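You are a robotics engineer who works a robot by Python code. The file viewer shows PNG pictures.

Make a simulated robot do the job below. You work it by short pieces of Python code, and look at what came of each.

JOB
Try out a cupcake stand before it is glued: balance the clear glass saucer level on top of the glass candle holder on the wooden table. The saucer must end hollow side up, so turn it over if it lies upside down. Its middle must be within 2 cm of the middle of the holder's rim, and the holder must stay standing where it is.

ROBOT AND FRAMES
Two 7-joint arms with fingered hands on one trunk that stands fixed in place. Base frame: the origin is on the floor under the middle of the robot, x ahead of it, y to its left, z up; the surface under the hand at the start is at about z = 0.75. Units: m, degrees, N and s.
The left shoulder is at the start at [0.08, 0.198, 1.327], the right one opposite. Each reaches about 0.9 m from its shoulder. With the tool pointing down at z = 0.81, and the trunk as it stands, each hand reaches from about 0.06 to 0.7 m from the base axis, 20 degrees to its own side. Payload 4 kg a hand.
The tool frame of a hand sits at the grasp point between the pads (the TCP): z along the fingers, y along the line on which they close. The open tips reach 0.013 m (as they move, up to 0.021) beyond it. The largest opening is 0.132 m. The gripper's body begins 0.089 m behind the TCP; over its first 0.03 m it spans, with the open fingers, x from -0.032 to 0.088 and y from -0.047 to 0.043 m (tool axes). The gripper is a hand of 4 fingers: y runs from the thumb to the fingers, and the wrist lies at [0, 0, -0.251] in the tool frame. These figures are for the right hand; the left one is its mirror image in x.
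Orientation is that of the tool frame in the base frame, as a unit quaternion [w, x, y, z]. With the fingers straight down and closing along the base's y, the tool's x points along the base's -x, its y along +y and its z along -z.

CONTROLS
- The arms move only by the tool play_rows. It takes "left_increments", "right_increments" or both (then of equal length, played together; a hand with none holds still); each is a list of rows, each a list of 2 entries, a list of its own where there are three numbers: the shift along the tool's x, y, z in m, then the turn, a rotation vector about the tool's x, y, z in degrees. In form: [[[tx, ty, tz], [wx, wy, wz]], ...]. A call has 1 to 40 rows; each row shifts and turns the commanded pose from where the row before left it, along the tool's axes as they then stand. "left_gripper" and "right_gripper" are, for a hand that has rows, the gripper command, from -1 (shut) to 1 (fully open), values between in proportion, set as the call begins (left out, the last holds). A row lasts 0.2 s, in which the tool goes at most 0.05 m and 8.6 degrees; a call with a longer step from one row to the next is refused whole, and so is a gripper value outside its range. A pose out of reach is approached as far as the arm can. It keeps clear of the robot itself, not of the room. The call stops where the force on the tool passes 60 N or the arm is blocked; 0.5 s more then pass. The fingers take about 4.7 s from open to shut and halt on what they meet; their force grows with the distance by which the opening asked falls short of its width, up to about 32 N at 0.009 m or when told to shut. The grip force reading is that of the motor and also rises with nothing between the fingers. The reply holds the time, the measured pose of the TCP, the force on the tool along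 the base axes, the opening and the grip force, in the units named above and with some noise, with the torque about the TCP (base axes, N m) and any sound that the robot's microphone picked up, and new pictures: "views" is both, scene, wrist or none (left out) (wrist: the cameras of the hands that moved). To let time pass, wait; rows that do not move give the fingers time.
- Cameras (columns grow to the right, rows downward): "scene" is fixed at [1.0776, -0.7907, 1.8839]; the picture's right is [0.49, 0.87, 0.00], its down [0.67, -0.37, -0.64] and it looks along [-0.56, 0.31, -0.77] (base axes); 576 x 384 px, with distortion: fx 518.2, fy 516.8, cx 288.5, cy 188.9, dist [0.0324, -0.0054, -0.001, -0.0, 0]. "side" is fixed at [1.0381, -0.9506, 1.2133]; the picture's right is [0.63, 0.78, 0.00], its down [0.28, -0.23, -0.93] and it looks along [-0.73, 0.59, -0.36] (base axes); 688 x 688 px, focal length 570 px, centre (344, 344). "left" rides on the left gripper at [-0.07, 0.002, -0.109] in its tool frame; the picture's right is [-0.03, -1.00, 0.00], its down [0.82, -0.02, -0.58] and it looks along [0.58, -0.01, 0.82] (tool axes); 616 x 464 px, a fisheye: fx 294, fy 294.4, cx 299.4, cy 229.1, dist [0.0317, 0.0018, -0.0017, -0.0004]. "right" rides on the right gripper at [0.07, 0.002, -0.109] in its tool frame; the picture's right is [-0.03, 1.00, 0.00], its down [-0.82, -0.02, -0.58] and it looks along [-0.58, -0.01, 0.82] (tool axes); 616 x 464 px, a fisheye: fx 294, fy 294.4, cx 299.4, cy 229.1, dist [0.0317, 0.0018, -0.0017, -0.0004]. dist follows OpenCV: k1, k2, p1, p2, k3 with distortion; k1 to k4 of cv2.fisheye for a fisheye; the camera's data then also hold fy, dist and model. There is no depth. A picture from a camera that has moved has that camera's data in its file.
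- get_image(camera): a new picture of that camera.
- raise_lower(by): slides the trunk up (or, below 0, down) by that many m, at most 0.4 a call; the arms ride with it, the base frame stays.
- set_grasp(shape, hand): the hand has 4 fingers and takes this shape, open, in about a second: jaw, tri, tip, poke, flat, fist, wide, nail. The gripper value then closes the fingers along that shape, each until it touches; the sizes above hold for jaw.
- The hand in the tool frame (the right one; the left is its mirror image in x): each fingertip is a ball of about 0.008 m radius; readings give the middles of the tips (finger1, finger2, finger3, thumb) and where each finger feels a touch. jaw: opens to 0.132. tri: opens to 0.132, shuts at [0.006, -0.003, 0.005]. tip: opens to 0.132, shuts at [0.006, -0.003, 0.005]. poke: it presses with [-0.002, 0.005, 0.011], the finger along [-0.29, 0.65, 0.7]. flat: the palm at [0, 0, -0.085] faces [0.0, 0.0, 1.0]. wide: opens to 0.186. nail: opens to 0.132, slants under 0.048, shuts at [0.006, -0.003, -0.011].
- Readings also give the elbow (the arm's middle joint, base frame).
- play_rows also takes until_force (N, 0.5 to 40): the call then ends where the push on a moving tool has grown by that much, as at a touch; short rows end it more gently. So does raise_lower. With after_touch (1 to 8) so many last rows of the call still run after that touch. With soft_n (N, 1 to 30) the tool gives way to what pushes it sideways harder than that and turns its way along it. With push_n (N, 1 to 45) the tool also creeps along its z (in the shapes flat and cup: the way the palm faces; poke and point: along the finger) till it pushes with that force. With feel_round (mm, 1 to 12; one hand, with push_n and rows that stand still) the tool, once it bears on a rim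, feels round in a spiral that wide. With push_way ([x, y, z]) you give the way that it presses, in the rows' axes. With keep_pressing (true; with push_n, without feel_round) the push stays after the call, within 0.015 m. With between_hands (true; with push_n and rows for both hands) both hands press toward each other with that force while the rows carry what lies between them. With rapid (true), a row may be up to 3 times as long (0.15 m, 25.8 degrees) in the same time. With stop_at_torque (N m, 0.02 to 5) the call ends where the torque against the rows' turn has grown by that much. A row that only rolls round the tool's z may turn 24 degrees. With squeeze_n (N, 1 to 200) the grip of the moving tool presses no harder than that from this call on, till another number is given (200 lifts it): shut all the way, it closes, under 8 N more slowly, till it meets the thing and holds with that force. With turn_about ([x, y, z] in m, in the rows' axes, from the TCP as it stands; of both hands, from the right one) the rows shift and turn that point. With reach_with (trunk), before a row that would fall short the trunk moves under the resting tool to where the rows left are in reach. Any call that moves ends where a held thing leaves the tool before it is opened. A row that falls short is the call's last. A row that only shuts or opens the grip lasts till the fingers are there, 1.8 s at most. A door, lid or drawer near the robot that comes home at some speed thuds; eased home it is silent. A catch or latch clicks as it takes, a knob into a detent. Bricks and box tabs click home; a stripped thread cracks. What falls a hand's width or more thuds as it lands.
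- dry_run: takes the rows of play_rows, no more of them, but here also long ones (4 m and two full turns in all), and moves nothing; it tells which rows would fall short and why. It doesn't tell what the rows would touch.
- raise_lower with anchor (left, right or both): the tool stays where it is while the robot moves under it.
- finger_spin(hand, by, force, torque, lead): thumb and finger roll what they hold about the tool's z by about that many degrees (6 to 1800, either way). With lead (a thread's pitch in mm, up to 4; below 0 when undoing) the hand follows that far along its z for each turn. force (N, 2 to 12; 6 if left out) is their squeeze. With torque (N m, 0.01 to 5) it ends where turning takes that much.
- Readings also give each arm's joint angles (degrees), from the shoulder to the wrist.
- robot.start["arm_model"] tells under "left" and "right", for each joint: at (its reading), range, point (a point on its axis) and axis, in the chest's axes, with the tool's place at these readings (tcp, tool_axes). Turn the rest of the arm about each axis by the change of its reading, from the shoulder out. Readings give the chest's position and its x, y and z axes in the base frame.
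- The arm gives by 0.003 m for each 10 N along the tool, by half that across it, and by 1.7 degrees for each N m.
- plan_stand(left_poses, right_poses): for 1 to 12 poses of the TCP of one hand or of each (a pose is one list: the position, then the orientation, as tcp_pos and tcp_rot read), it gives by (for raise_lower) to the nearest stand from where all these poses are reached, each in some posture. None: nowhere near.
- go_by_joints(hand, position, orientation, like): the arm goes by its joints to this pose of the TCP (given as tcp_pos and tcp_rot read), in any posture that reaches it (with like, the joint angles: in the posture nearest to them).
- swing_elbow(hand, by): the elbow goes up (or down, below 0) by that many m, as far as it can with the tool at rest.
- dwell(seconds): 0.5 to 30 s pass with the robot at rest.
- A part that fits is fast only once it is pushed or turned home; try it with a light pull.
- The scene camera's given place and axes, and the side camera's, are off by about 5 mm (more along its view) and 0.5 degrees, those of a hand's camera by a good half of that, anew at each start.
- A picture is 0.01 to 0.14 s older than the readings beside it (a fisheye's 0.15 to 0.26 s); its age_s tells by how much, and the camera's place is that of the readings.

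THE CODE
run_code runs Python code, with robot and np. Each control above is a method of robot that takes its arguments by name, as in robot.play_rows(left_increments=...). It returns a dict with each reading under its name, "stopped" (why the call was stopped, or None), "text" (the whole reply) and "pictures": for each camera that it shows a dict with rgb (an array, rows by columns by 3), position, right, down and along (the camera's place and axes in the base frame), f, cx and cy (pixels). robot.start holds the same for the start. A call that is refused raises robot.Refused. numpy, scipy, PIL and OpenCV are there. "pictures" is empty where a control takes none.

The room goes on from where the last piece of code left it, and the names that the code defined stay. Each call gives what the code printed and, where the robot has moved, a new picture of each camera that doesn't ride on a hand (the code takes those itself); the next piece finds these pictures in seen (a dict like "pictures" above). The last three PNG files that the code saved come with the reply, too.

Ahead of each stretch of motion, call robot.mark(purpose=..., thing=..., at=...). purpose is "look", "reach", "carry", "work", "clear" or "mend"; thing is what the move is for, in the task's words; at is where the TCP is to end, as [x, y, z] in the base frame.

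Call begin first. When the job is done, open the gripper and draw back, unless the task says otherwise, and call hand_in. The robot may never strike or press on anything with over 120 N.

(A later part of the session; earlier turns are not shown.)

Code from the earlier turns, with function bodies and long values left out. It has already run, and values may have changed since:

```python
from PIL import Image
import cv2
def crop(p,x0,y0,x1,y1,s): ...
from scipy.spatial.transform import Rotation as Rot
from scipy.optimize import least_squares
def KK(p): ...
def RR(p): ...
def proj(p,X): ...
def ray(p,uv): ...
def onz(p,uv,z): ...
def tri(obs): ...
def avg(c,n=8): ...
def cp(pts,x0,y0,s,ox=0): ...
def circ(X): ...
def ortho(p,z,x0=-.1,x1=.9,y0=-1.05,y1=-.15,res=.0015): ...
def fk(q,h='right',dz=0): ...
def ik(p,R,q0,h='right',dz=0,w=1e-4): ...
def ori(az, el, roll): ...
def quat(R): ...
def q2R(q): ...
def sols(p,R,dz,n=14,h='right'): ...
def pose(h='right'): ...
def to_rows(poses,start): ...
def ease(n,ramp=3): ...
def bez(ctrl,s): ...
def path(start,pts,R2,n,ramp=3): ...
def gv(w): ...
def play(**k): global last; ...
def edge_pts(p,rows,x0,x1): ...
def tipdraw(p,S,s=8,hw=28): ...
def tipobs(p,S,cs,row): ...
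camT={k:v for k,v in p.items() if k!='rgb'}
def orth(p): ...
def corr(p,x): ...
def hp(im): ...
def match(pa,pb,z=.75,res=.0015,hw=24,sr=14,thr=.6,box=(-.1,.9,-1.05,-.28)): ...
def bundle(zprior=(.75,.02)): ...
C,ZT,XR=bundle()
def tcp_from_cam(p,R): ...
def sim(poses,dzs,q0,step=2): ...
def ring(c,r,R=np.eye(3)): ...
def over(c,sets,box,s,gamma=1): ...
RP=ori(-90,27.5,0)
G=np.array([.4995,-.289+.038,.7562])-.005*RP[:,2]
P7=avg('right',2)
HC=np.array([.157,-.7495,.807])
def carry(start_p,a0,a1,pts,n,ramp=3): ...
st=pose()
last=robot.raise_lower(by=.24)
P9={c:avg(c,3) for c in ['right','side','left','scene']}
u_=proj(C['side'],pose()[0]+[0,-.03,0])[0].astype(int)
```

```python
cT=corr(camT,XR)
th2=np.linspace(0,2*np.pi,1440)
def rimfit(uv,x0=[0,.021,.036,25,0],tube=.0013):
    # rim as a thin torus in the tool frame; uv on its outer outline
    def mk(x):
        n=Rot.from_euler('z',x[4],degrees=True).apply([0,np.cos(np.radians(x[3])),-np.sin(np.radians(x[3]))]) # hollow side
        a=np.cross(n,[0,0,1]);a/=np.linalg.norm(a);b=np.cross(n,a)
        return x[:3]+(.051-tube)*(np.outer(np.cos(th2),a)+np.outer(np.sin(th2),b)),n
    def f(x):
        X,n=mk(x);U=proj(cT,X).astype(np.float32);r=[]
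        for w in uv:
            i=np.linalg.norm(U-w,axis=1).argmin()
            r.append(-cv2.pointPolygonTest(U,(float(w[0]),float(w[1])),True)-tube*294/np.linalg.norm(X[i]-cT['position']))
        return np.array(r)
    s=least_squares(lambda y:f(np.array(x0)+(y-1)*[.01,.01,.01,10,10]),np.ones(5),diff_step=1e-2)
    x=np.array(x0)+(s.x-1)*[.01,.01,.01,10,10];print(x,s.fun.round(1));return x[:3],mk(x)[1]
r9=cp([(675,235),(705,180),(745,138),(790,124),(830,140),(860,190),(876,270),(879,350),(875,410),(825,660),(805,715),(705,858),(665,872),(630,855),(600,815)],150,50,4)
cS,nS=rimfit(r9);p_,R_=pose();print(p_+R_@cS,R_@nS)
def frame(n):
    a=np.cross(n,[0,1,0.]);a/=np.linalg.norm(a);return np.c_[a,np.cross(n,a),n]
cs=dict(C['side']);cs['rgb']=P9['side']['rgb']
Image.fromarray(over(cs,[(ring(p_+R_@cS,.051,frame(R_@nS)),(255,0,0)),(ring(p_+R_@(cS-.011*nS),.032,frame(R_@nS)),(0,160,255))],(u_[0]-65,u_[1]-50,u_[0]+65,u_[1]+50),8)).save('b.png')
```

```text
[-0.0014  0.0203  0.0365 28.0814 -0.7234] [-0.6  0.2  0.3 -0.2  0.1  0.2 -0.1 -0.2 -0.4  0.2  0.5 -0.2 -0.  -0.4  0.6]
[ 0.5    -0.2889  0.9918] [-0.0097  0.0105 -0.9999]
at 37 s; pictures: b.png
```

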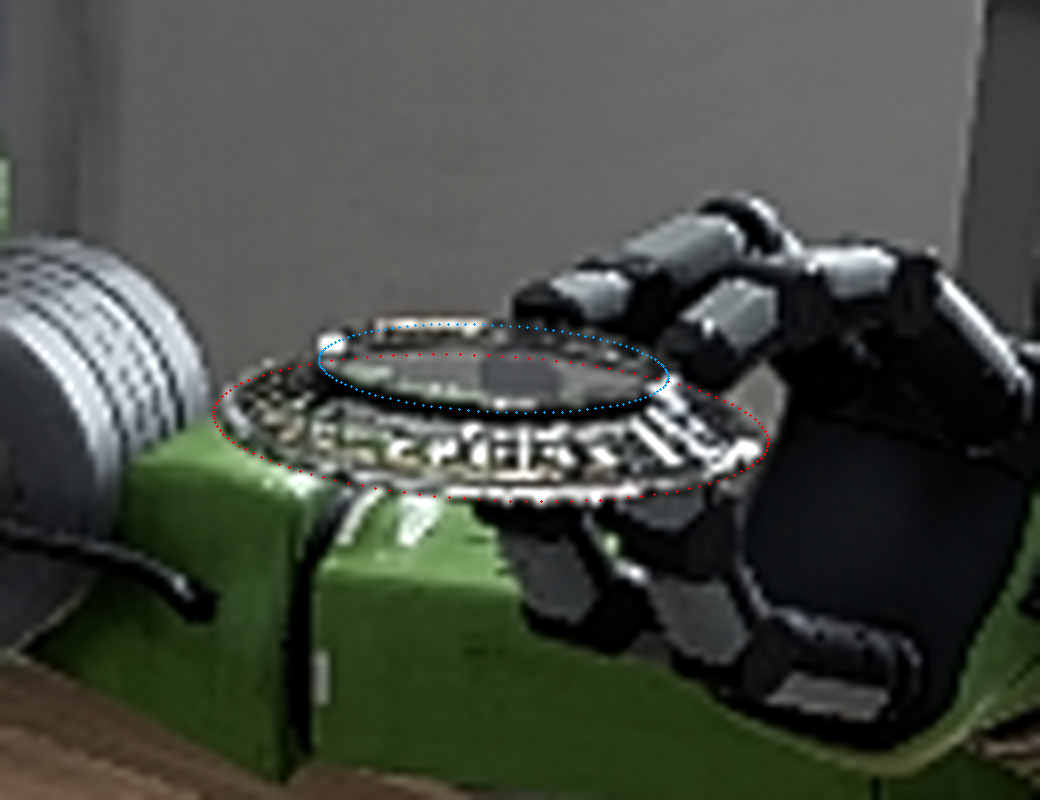

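```python
AZ=-115
a=least_squares(lambda a:(ori(AZ,*a)@nS)[:2],[-28,-180]).x;print(a,ori(AZ,*a)@nS)
RL=ori(AZ,*a);g=HC+[0,0,.011+.03]-RL@cS;print(g)
st=pose()
ps=carry(st[0],(-90,27.5,0),(AZ,*a),[[.41,-.53,.995],g+[.03,.02,.08],g],31,4)
rows=to_rows(ps,st);print(np.linalg.norm(np.array(rows),axis=2).max(0))
d=robot.dry_run(right_increments=to_rows(ps+[(g-[0,0,.035],RL),(g-[0,0,.03]-.07*RL[:,2],RL)],st))['text'];print(d)
assert d.startswith('every')
robot.mark(purpose='carry',thing='clear glass saucer',at=g.tolist())
play(right_increments=rows)
P10={c:avg(c,4) for c in ['right','side','left','scene']}; S10=last
Image.fromarray(crop(P10['right'],100,30,440,330,4)).save('h.png')
Image.fromarray(crop(P10['side'],45,335,175,450,8)).save('b.png')
```

```text
[ -28.0814 -179.2766] [-0. -0.  1.]
[ 0.1762 -0.7123  0.8473]
[0.0306 7.0917]
every row is in reach
right fingertips at the last pose, as now bent (base frame): [[0.215, -0.671, 0.857], [0.183, -0.655, 0.856], [0.186, -0.649, 0.844], [0.219, -0.665, 0.846]]
t: 44.0
left_tcp_pos: [0.5786, 0.2487, 0.9049]
left_tcp_rot: [-0.001, 0.0, 1.0, 0.0]
left_force: [-0.2, -0.3, -0.4]
left_ft_torque: [-0.01, 0.01, 0.03]
left_grip_width: 0.1317
left_gripper_force: 0.1
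left_shape: jaw
left_fingertips: [[-0.0179, 0.0745, 0.005], [0.0175, 0.0738, 0.0053], [0.0186, -0.0744, 0.0051], [-0.0181, -0.074, 0.0049]]
left_joint angles: [6.0, 12.5, 80.2, 18.6, 122.3, 144.9, -153.7]
left_elbow: [0.2809, 0.2177, 1.0794]
right_tcp_pos: [0.1772, -0.713, 0.8491]
right_tcp_rot: [0.503, 0.837, -0.19, -0.106]
right_force: [-1.0, 0.3, -0.5]
right_ft_torque: [0.03, 0.01, 0.0]
right_grip_width: 0.0005
right_gripper_force: 22.2
right_shape: jaw
right_fingertips: [[0.0179, 0.0073, 0.0052], [-0.0177, 0.0077, 0.0055], [-0.0184, -0.0057, 0.005], [0.0181, -0.0063, 0.0045]]
right_touch: [[0.0189, 0.0028, 0.0043], [-0.0187, 0.0026, 0.0052], [-0.0171, -0.0016, 0.006], [0.0181, -0.0023, 0.0041]]
right_joint angles: [59.1, -20.1, 51.9, 74.2, 105.4, 82.3, -144.8]
right_elbow: [0.111, -0.2511, 0.9183]
right joints allow a turn about the tool's z of: [320.0, -30.0]
trunk travel left (down, up): [-0.61, 0.23]
chest position: [0.0017, -0.0007, 1.2007]
chest axes: [[1.0, 0.0, -0.0019], [0.0, 1.0, 0.0008], [0.0019, -0.0008, 1.0]]
at 44 s; pictures: scene, side, h.png, b.png
```

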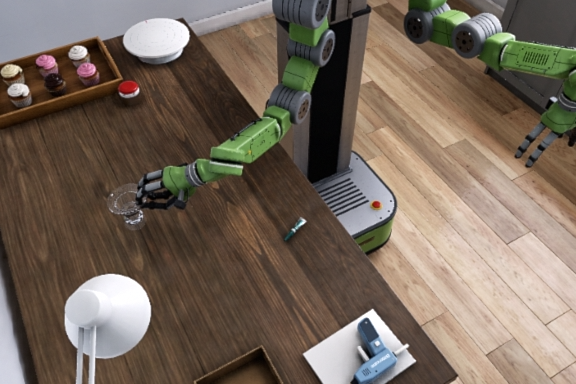

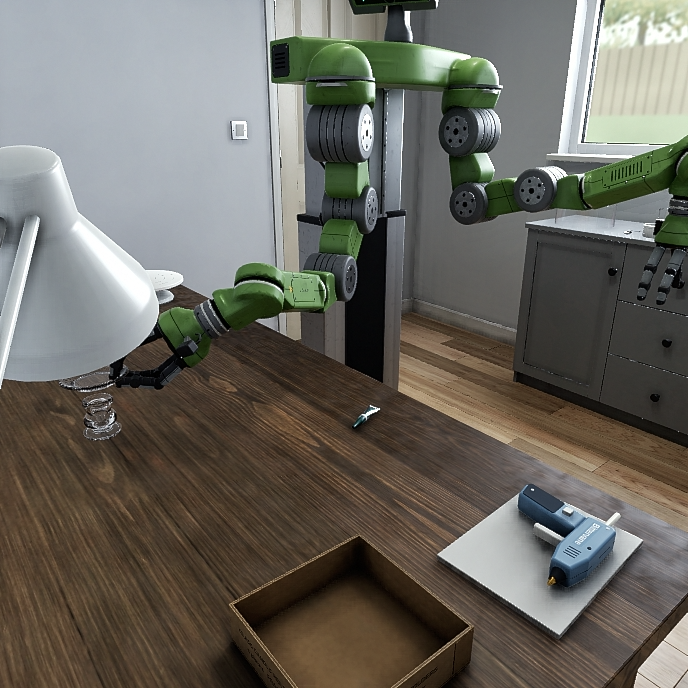

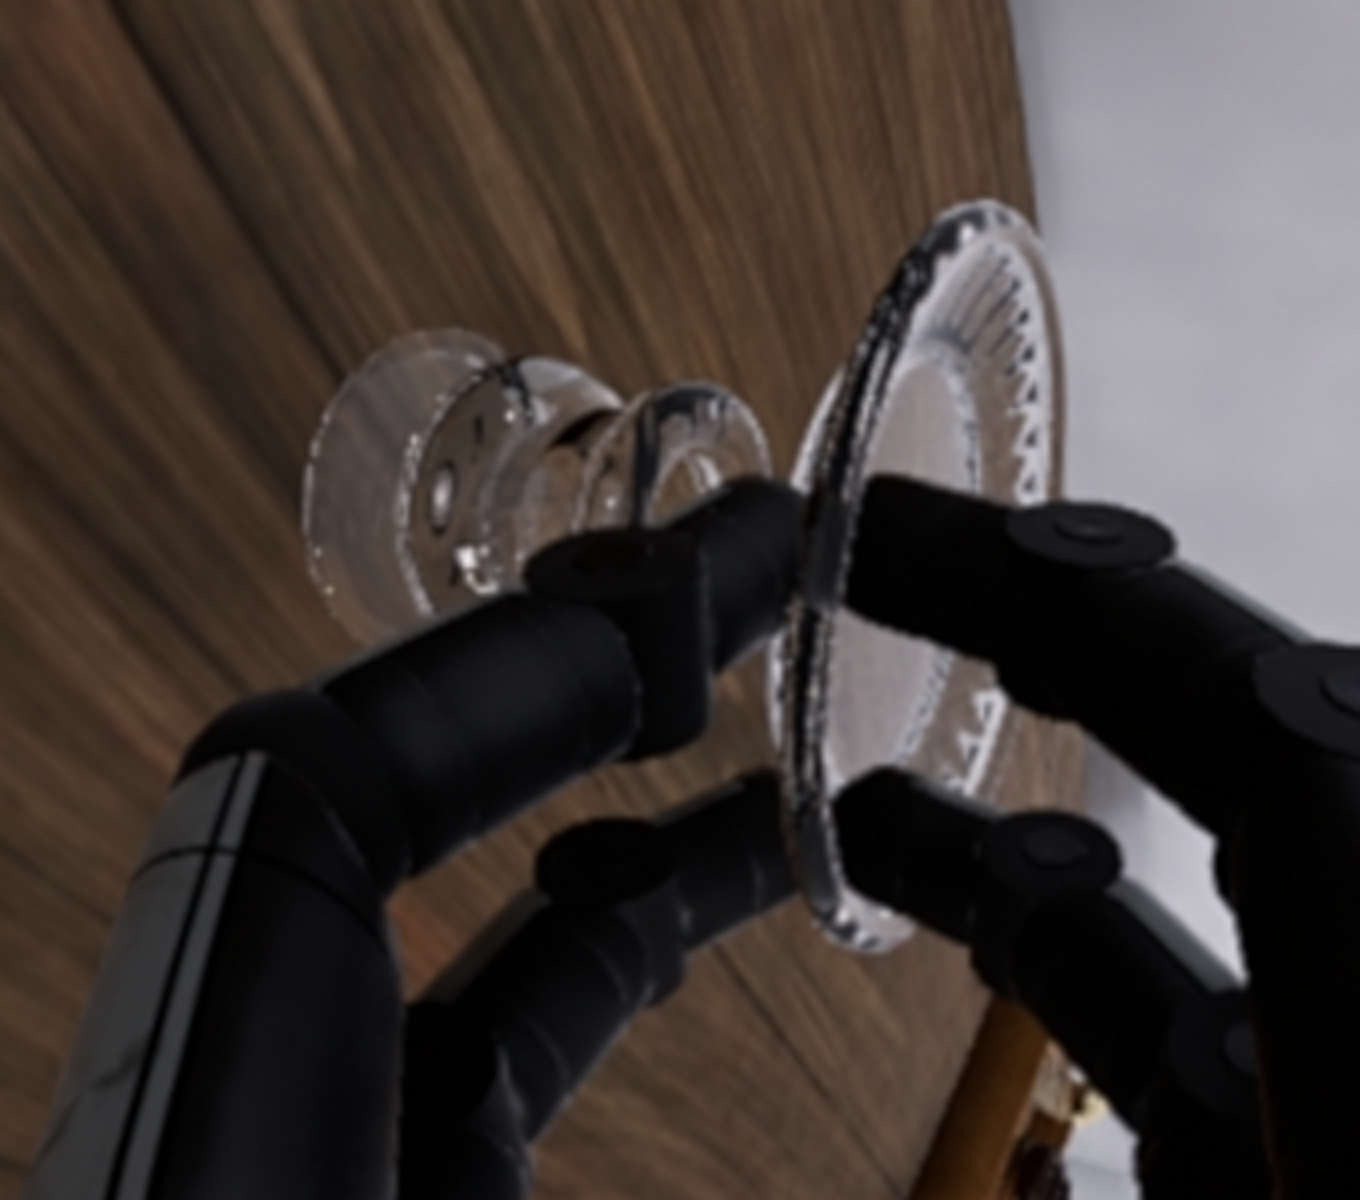

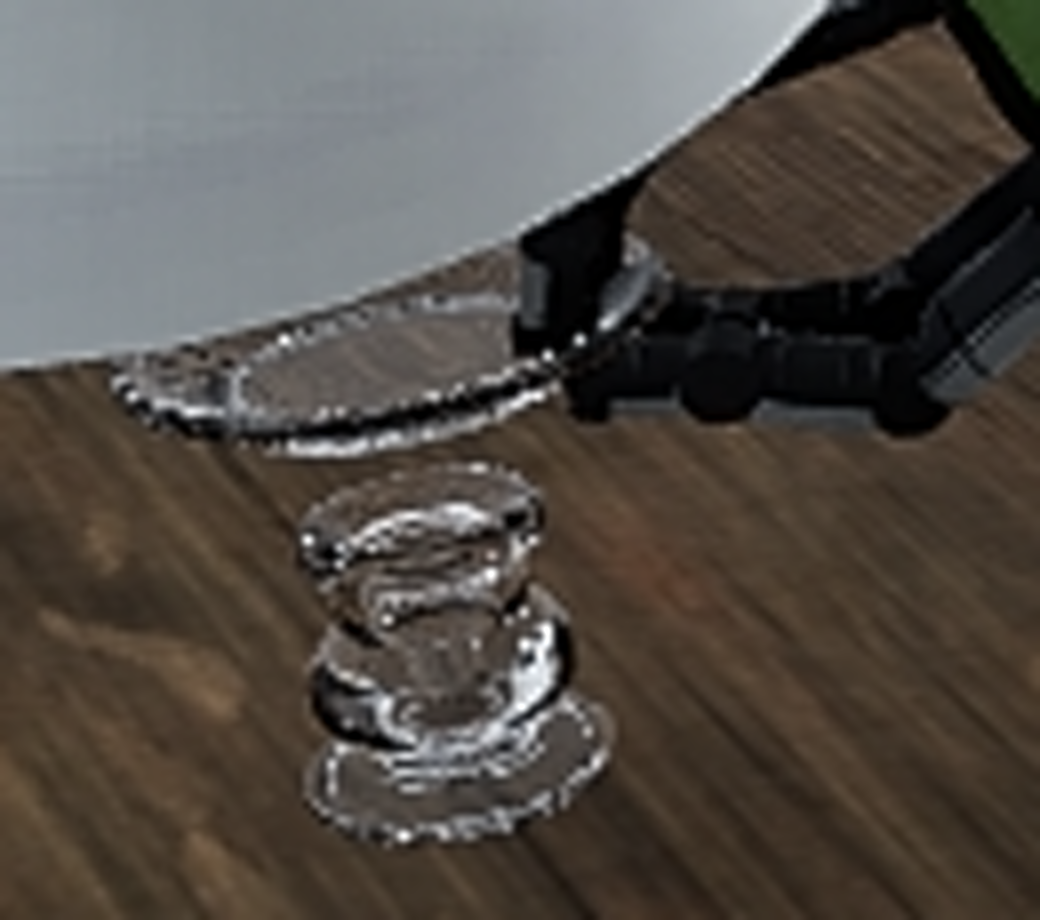

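```python
r10=cp([(875,303),(903,255),(945,210),(985,198),(1022,215),(1052,265),(1067,340),(1069,420),(1064,490),(1022,725),(1000,790),(905,942),(865,954),(828,935),(800,893)],100,30,4)
cS,nS=rimfit(r10);p_,R_=pose();t_=tcp_from_cam(P10['right'],R_);print(t_,t_+R_@cS,R_@nS)
c10=corr(P10['right'],XR)
f10=cp([(505,350),(470,332),(425,330),(380,347),(340,385),(312,445),(303,510),(313,570),(335,620),(360,645)],100,30,4)
for z in[.75,.752,.754]:print(circ(onz(c10,f10,z)))
h10=cp([(772,470),(765,430),(740,395),(700,380),(655,390),(615,420),(590,465),(575,520)],100,30,4)
for z in[.802,.805,.808]:print(circ(onz(c10,h10,z)))
sets=[(ring(HC,.0225),(255,0,0)),(ring([*HC[:2],.752],.029),(0,255,0)),(ring(t_+R_@cS,.051,frame(R_@nS)),(255,0,0))]
Image.fromarray(over(c10,sets,(150,60,400,290),5)).save('h.png')
cs=dict(C['side']);cs['rgb']=P10['side']['rgb'];cc=dict(C['scene']);cc['rgb']=P10['scene']['rgb']
Image.fromarray(np.hstack([over(cs,sets,(50,350,140,450),8),over(cc,sets,(90,165,170,245),10)])).save('b.png')
```

```text
[-0.0006  0.0195  0.0354 26.6596 -0.7646] [-0.1 -0.   0.1 -0.2 -0.   0.4  0.2 -0.2 -0.7  0.1  0.2  0.4 -0.3 -0.4  0.6]
[ 0.1756 -0.7126  0.8488] [ 0.1579 -0.7489  0.8493] [-0.0127 -0.023   0.9997]
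[ 0.1556 -0.7515  0.0304  0.0004]
[ 0.1572 -0.7502  0.03    0.0004]
[ 0.1588 -0.7489  0.0296  0.0004]
[ 0.1497 -0.749   0.0304  0.0006]
[ 0.1536 -0.7461  0.0295  0.0006]
[ 0.1574 -0.7432  0.0286  0.0005]
at 44 s; pictures: h.png, b.png
```

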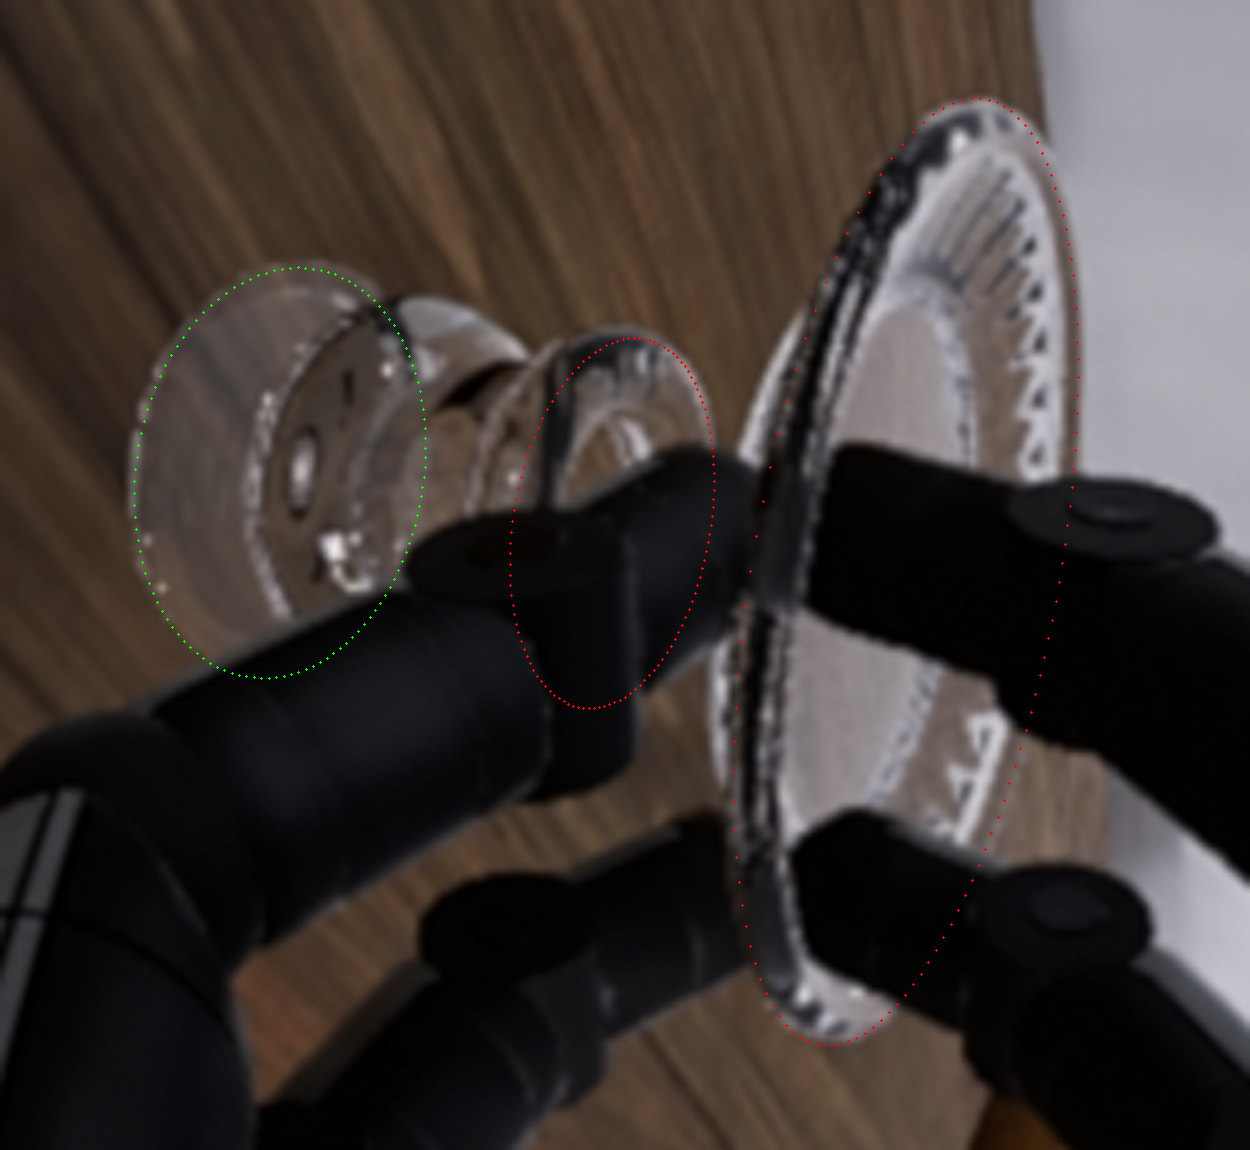

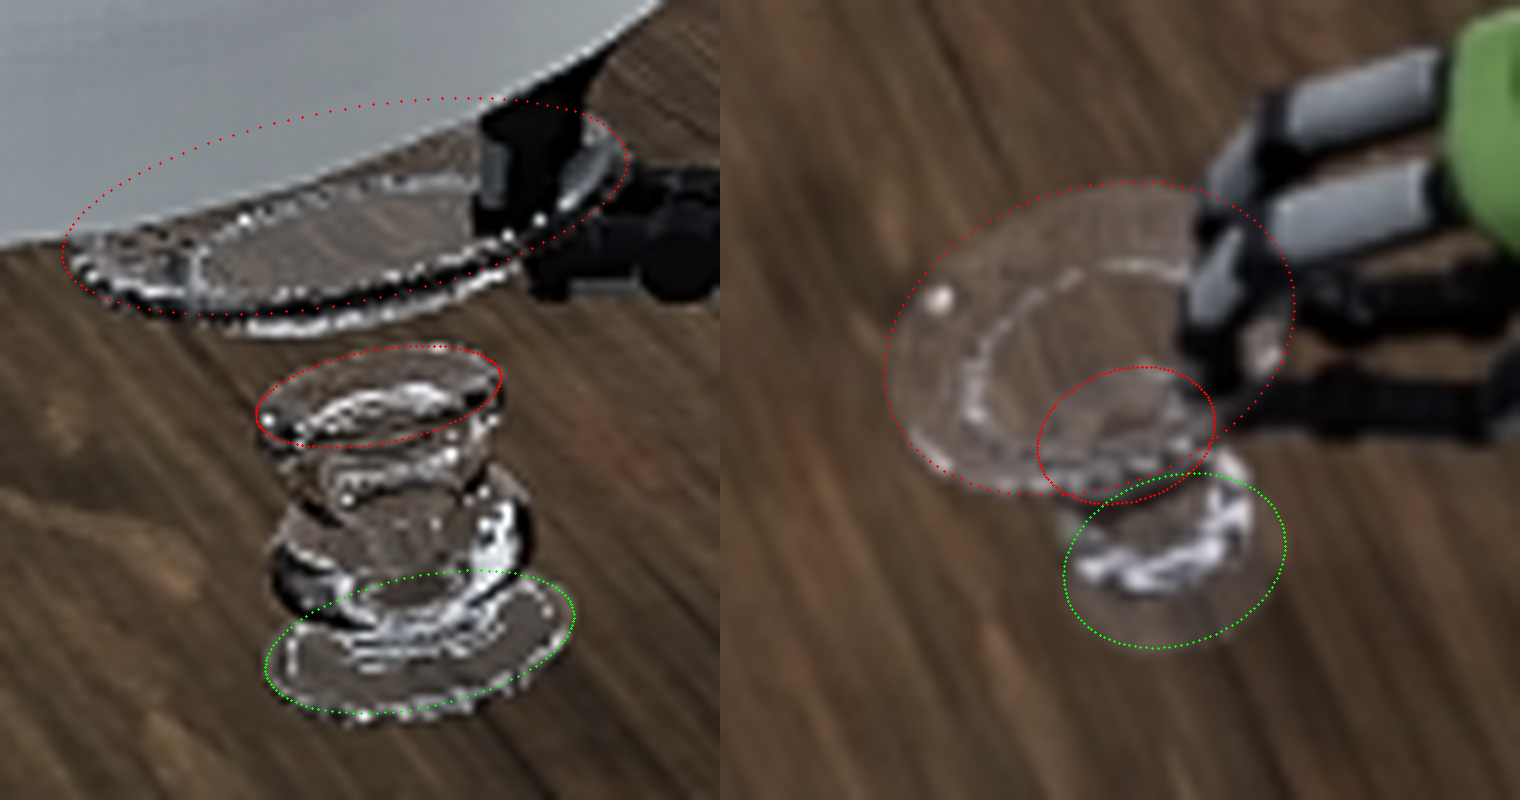

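```python
a=least_squares(lambda a:(ori(AZ,*a)@nS)[:2],[-28,-180]).x;RL=ori(AZ,*a)
HC=np.array([.157,-.750,.807])
g=HC+[0,0,.011+.004]-RL@cS
st=(t_,R_)
ps=path(st,[g],RL,6,2)+[(g-[0,0,.001*i],RL) for i in range(1,7)]
robot.mark(purpose='carry',thing='clear glass saucer',at=(g-[0,0,.004]).tolist())
play(right_increments=to_rows(ps,st),until_force=1.5)
P11={c:avg(c,4) for c in ['right','side','left','scene']}; S11=last
Image.fromarray(crop(P11['right'],100,30,440,330,4)).save('h.png')
Image.fromarray(crop(P11['side'],45,335,175,450,8)).save('b.png')
```

```text
t: 47.3
left_tcp_pos: [0.5786, 0.2488, 0.9049]
left_tcp_rot: [-0.001, 0.0, 1.0, 0.0]
left_force: [0.1, 0.1, 0.3]
left_ft_torque: [0.01, 0.0, -0.01]
left_grip_width: 0.1317
left_gripper_force: 0.0
left_shape: jaw
left_fingertips: [[-0.0179, 0.0745, 0.005], [0.0175, 0.0738, 0.0053], [0.0186, -0.0744, 0.0051], [-0.0181, -0.074, 0.0049]]
left_joint angles: [6.0, 12.5, 80.2, 18.6, 122.3, 144.9, -153.7]
left_elbow: [0.2819, 0.2184, 1.0826]
right_tcp_pos: [0.1755, -0.7134, 0.8181]
right_tcp_rot: [0.515, 0.828, -0.19, -0.115]
right_force: [-0.1, 0.0, -0.2]
right_ft_torque: [-0.03, 0.01, 0.0]
right_grip_width: 0.0005
right_gripper_force: 22.0
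right_shape: jaw
right_fingertips: [[0.018, 0.0085, 0.004], [-0.0177, 0.0077, 0.0055], [-0.0184, -0.0057, 0.005], [0.0177, -0.0058, 0.0044]]
right_touch: [[0.0181, 0.0039, 0.005], [-0.0198, 0.0031, 0.005], [-0.0159, -0.002, 0.0066], [0.017, -0.0019, 0.0033]]
right_joint angles: [58.5, -18.7, 47.4, 71.5, 102.7, 78.3, -137.4]
right_elbow: [0.1099, -0.247, 0.9121]
right joints allow a turn about the tool's z of: [310.0, -40.0]
trunk travel left (down, up): [-0.61, 0.23]
chest position: [0.0017, -0.0006, 1.2007]
chest axes: [[1.0, 0.0, -0.0019], [0.0, 1.0, 0.0006], [0.0019, -0.0006, 1.0]]
stopped in row 12 (right hand): the force on the tool changed by as much as was asked; the commanded pose now lies on the row's line, as far along as the tool got
at 47 s; pictures: scene, side, h.png, b.png
```

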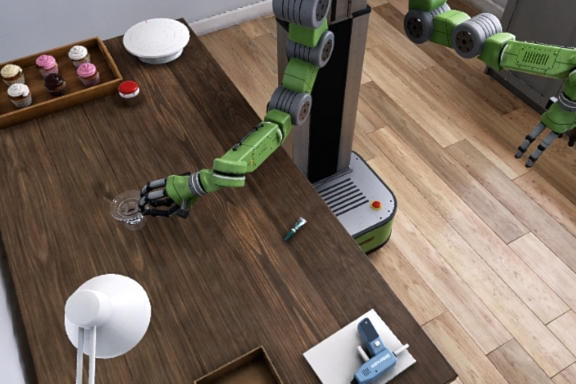

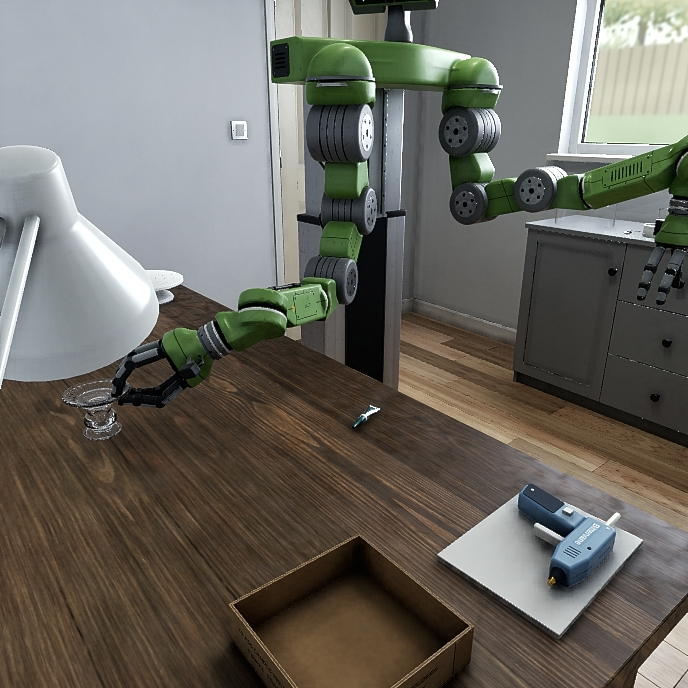

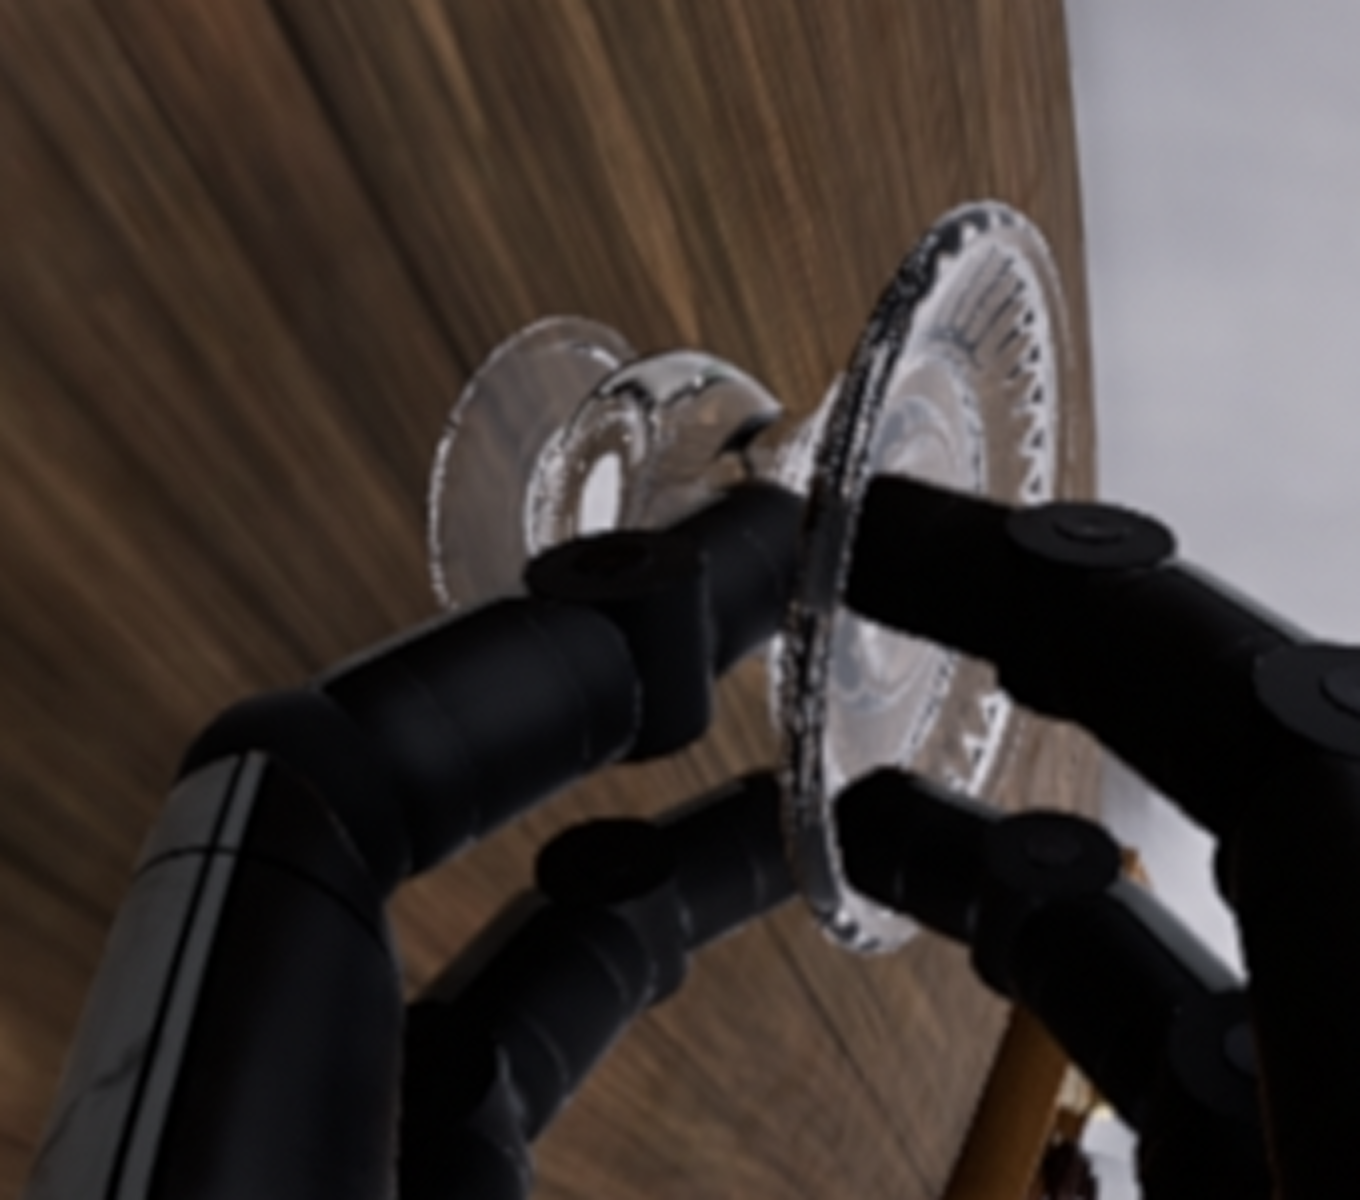

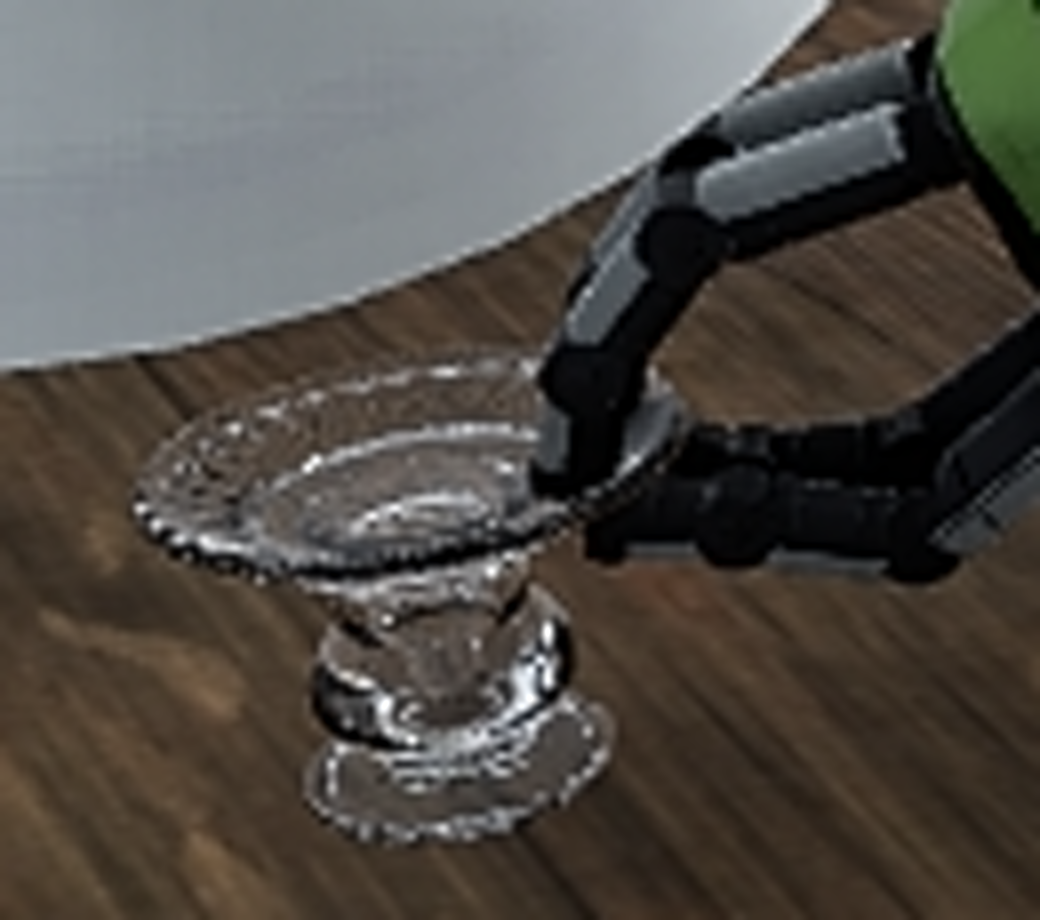

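```python
p_,R_=pose()
back=[[[0,0,-d],[0,0,0]] for d in [.005,.01,.015,.02,.025,.02,.012,.005]]
d=robot.dry_run(right_increments=back)['text'];print(d)
q=sim([(p_-R_[:,2]*s,R_) for s in [.04,.08,.112]],[-.125]*3,last['right_joint angles'],1)
assert d.startswith('every')
robot.mark(purpose='clear',thing='clear glass saucer',at=(p_-.112*R_[:,2]).tolist())
play(right_increments=[[[0,0,0],[0,0,0]]],right_gripper=gv(.025))
Image.fromarray(crop(avg('right',2),100,30,440,330,3)).save('a.png')
if last['right_grip_width']>.018 and 'right_touch' not in last['text']:
    play(right_increments=back)
P12={c:avg(c,4) for c in ['right','side','left','scene']}; S12=last
Image.fromarray(crop(P12['right'],180,20,400,220,6)).save('h.png')
Image.fromarray(np.hstack([crop(P12['side'],50,350,150,450,8),crop(P12['scene'],90,170,170,250,10)])).save('b.png')
```

```text
every row is in reach
right fingertips at the last pose, as now bent (base frame): [[0.231, -0.637, 0.872], [0.199, -0.622, 0.871], [0.202, -0.616, 0.859], [0.234, -0.631, 0.86]]
0 [ 0.191 -0.681  0.836] -0.12 [  53.  -23.   50.   76.   99.   85. -139.] 0.0 [[0.04, -0.14, 1.05], [0.11, -0.23, 0.91], [0.17, -0.32, 0.9], [0.29, -0.48, 0.95]]
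1 [ 0.206 -0.649  0.854] -0.12 [  48.  -27.   54.   79.   94.   93. -142.] 0.0 [[0.03, -0.14, 1.05], [0.1, -0.22, 0.92], [0.17, -0.3, 0.91], [0.3, -0.45, 0.96]]
2 [ 0.219 -0.623  0.868] -0.12 [  43.  -30.   56.   82.   90.   99. -144.] 0.0 [[0.02, -0.14, 1.06], [0.1, -0.21, 0.92], [0.17, -0.28, 0.92], [0.32, -0.42, 0.98]]
t: 48.7
left_tcp_pos: [0.5786, 0.2488, 0.9049]
left_tcp_rot: [-0.001, 0.0, 1.0, 0.0]
left_force: [0.5, -0.5, 0.7]
left_mean force: [0.08, -0.04, 0.08]
left_ft_torque: [0.01, 0.0, 0.02]
left_grip_width: 0.1317
left_gripper_force: 0.0
left_shape: jaw
left_fingertips: [[-0.0179, 0.0745, 0.005], [0.0175, 0.0738, 0.0053], [0.0186, -0.0744, 0.0051], [-0.0181, -0.074, 0.0049]]
left_joint angles: [6.0, 12.5, 80.2, 18.6, 122.3, 144.9, -153.7]
left_elbow: [0.2801, 0.219, 1.0809]
right_tcp_pos: [0.1755, -0.7134, 0.8182]
right_tcp_rot: [0.515, 0.828, -0.191, -0.114]
right_force: [-0.2, -0.5, 0.5]
right_mean force: [-0.08, 0.24, -0.01]
right_ft_torque: [0.01, 0.04, 0.02]
right_grip_width: 0.0263
right_gripper_force: 0.0
right_shape: jaw
right_fingertips: [[0.0175, 0.0206, 0.0045], [-0.018, 0.0194, 0.0052], [-0.0183, -0.0196, 0.0052], [0.0172, -0.0199, 0.0051]]
right_joint angles: [58.5, -18.7, 47.4, 71.6, 102.7, 78.3, -137.4]
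right_elbow: [0.1099, -0.247, 0.9121]
right joints allow a turn about the tool's z of: [310.0, -40.0]
trunk travel left (down, up): [-0.61, 0.23]
chest position: [0.0017, -0.0005, 1.2007]
chest axes: [[1.0, 0.0, -0.0019], [0.0, 1.0, 0.0006], [0.0019, -0.0006, 1.0]]
t: 50.8
left_tcp_pos: [0.5786, 0.2491, 0.9048]
left_tcp_rot: [-0.001, 0.0, 1.0, 0.0]
left_force: [0.2, 0.7, 0.5]
left_ft_torque: [0.0, 0.02, -0.03]
left_grip_width: 0.1317
left_gripper_force: 0.1
left_shape: jaw
left_fingertips: [[-0.0179, 0.0745, 0.005], [0.0175, 0.0738, 0.0053], [0.0186, -0.0744, 0.0051], [-0.0181, -0.074, 0.0049]]
left_joint angles: [6.0, 12.5, 80.2, 18.6, 122.3, 144.9, -153.7]
left_elbow: [0.2801, 0.219, 1.0809]
right_tcp_pos: [0.218, -0.6215, 0.8672]
right_tcp_rot: [0.515, 0.828, -0.191, -0.114]
right_force: [0.4, 0.4, 0.1]
right_ft_torque: [-0.04, 0.03, 0.03]
right_grip_width: 0.0263
right_gripper_force: 0.1
right_shape: jaw
right_fingertips: [[0.0175, 0.0206, 0.0045], [-0.018, 0.0194, 0.0052], [-0.0183, -0.0196, 0.0052], [0.0172, -0.0199, 0.0051]]
right_joint angles: [43.3, -30.8, 56.7, 81.8, 90.1, 99.5, -143.9]
right_elbow: [0.0926, -0.2109, 0.919]
right joints allow a turn about the tool's z of: [320.0, -30.0]
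trunk travel left (down, up): [-0.61, 0.23]
chest position: [0.0017, -0.0002, 1.2007]
chest axes: [[1.0, 0.0, -0.0019], [0.0, 1.0, 0.0003], [0.0019, -0.0003, 1.0]]
at 51 s; pictures: scene, side, a.png, h.png, b.png
```

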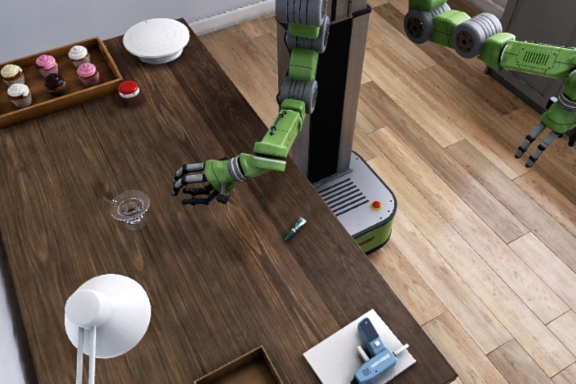

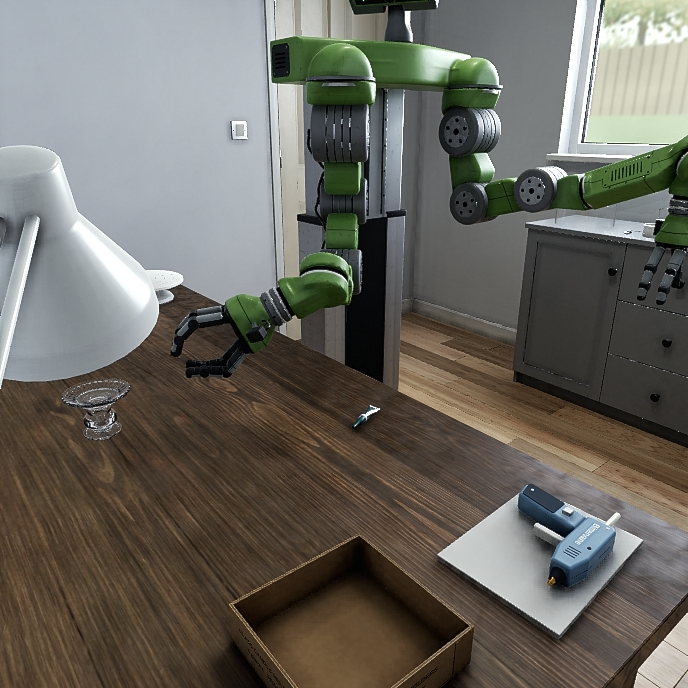

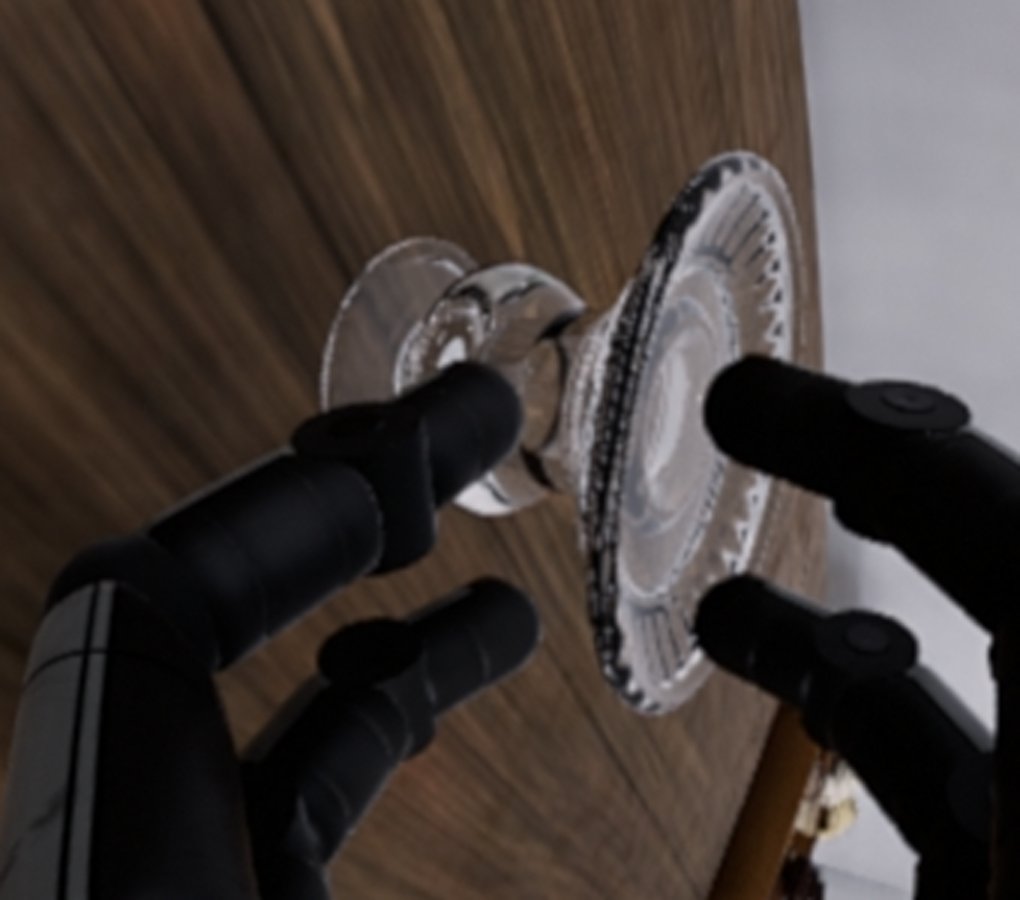

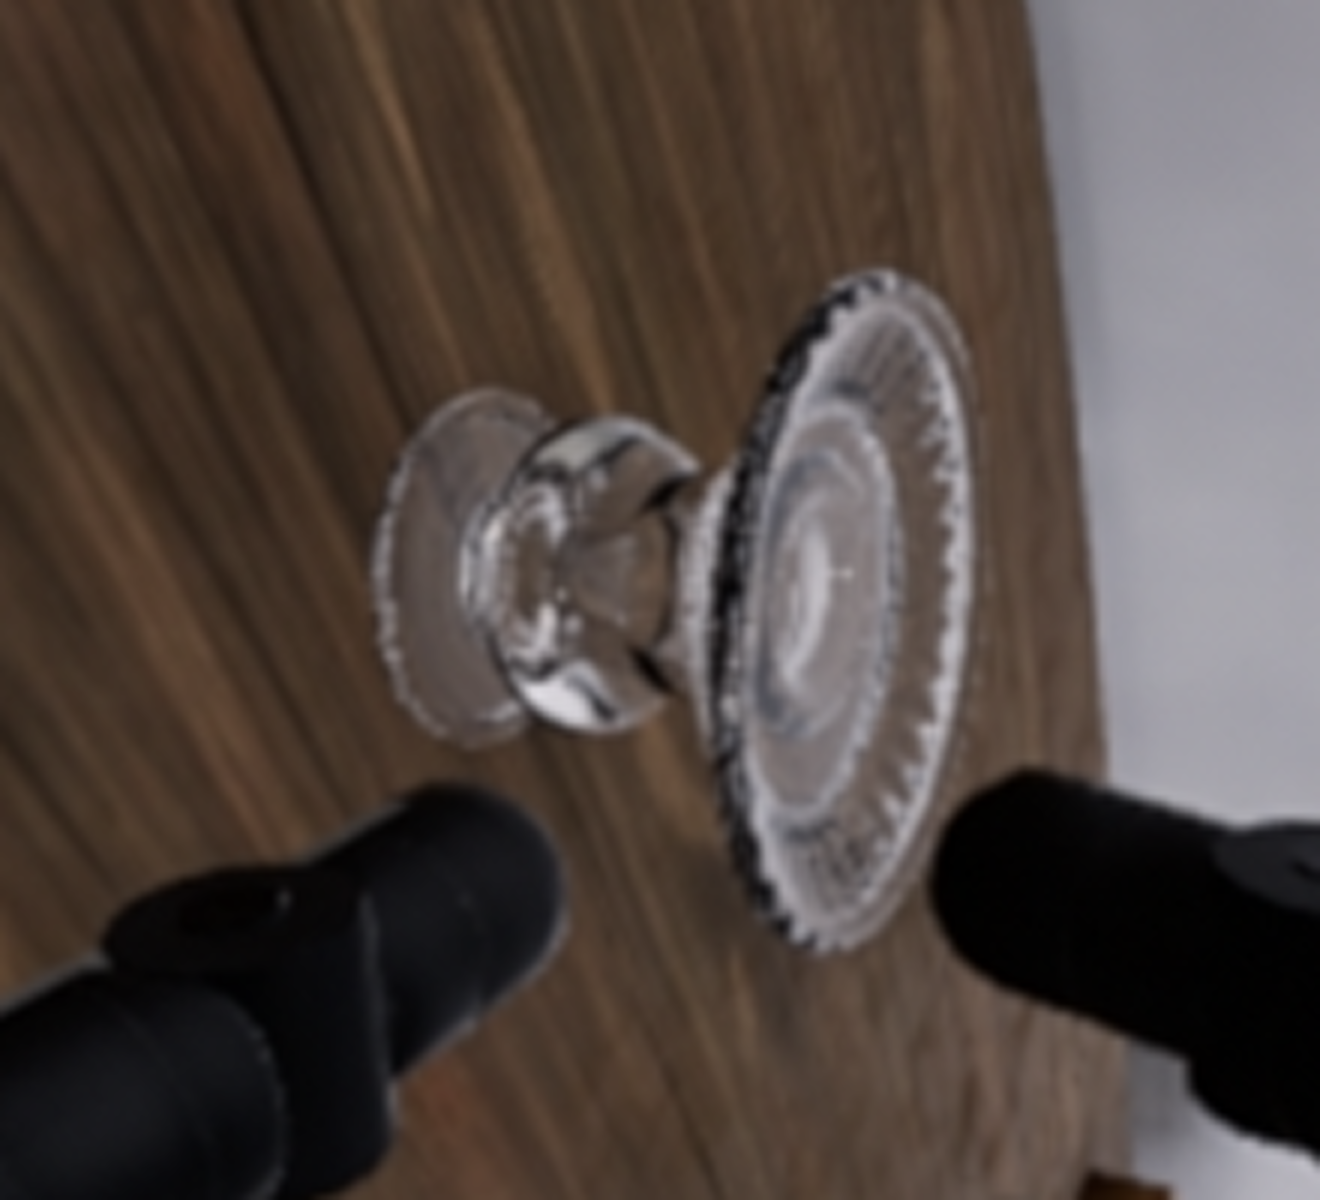

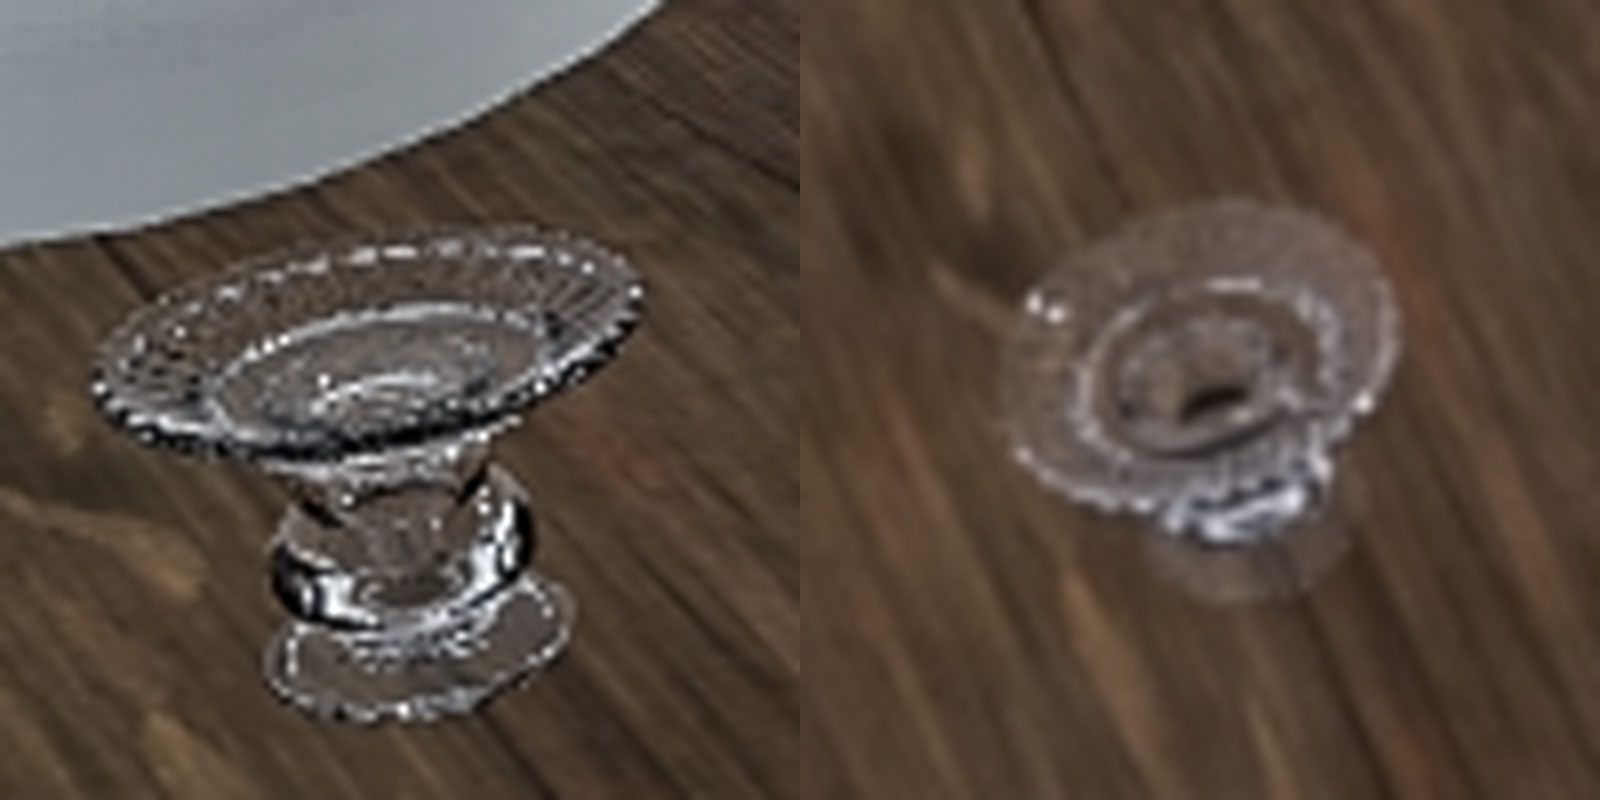

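```python
r12=cp([(880,268),(930,290),(965,350),(983,470),(985,580),(970,730),(925,860),(875,935),(820,953),(775,930),(735,860),(715,760),(748,420),(785,335),(835,283)],180,20,6)
c_,n_=rimfit(r12,[0,.0195,.147,27,0]);p_,R_=pose();t_=tcp_from_cam(P12['right'],R_)
print('saucer',t_+R_@c_,'tilt',np.degrees(np.arccos((R_@n_)[2])))
f12=cp([(550,415),(490,388),(435,410),(392,475),(372,570),(385,670),(420,725),(470,748),(520,735)],180,20,6)
print('holder',circ(onz(corr(P12['right'],XR),f12,.752)))
s12=cp([(1000,390),(1030,295),(1120,228),(1230,198),(1330,215),(1390,280),(1398,345),(1365,410),(1100,505),(1020,458)],90,170,10,800)
print('saucer, scene',circ(onz(C['scene'],s12,.819)))
```

```text
[-0.0005  0.0202  0.148  26.5336 -1.1846] [-0.3  0.5  0.6 -0.6 -0.6  0.3  0.1  0.4 -0.3 -0.2  0.2  0.1  0.1  0.3 -0.4]
saucer [ 0.1573 -0.7484  0.8194] tilt 0.6356952325992723
holder [ 0.158  -0.7506  0.0307  0.0007]
saucer, scene [ 0.1557 -0.748   0.0509  0.0008]
at 51 s; pictures: none, as the robot has not moved
```

Request:
hand_in()

```text
Handed in.
```

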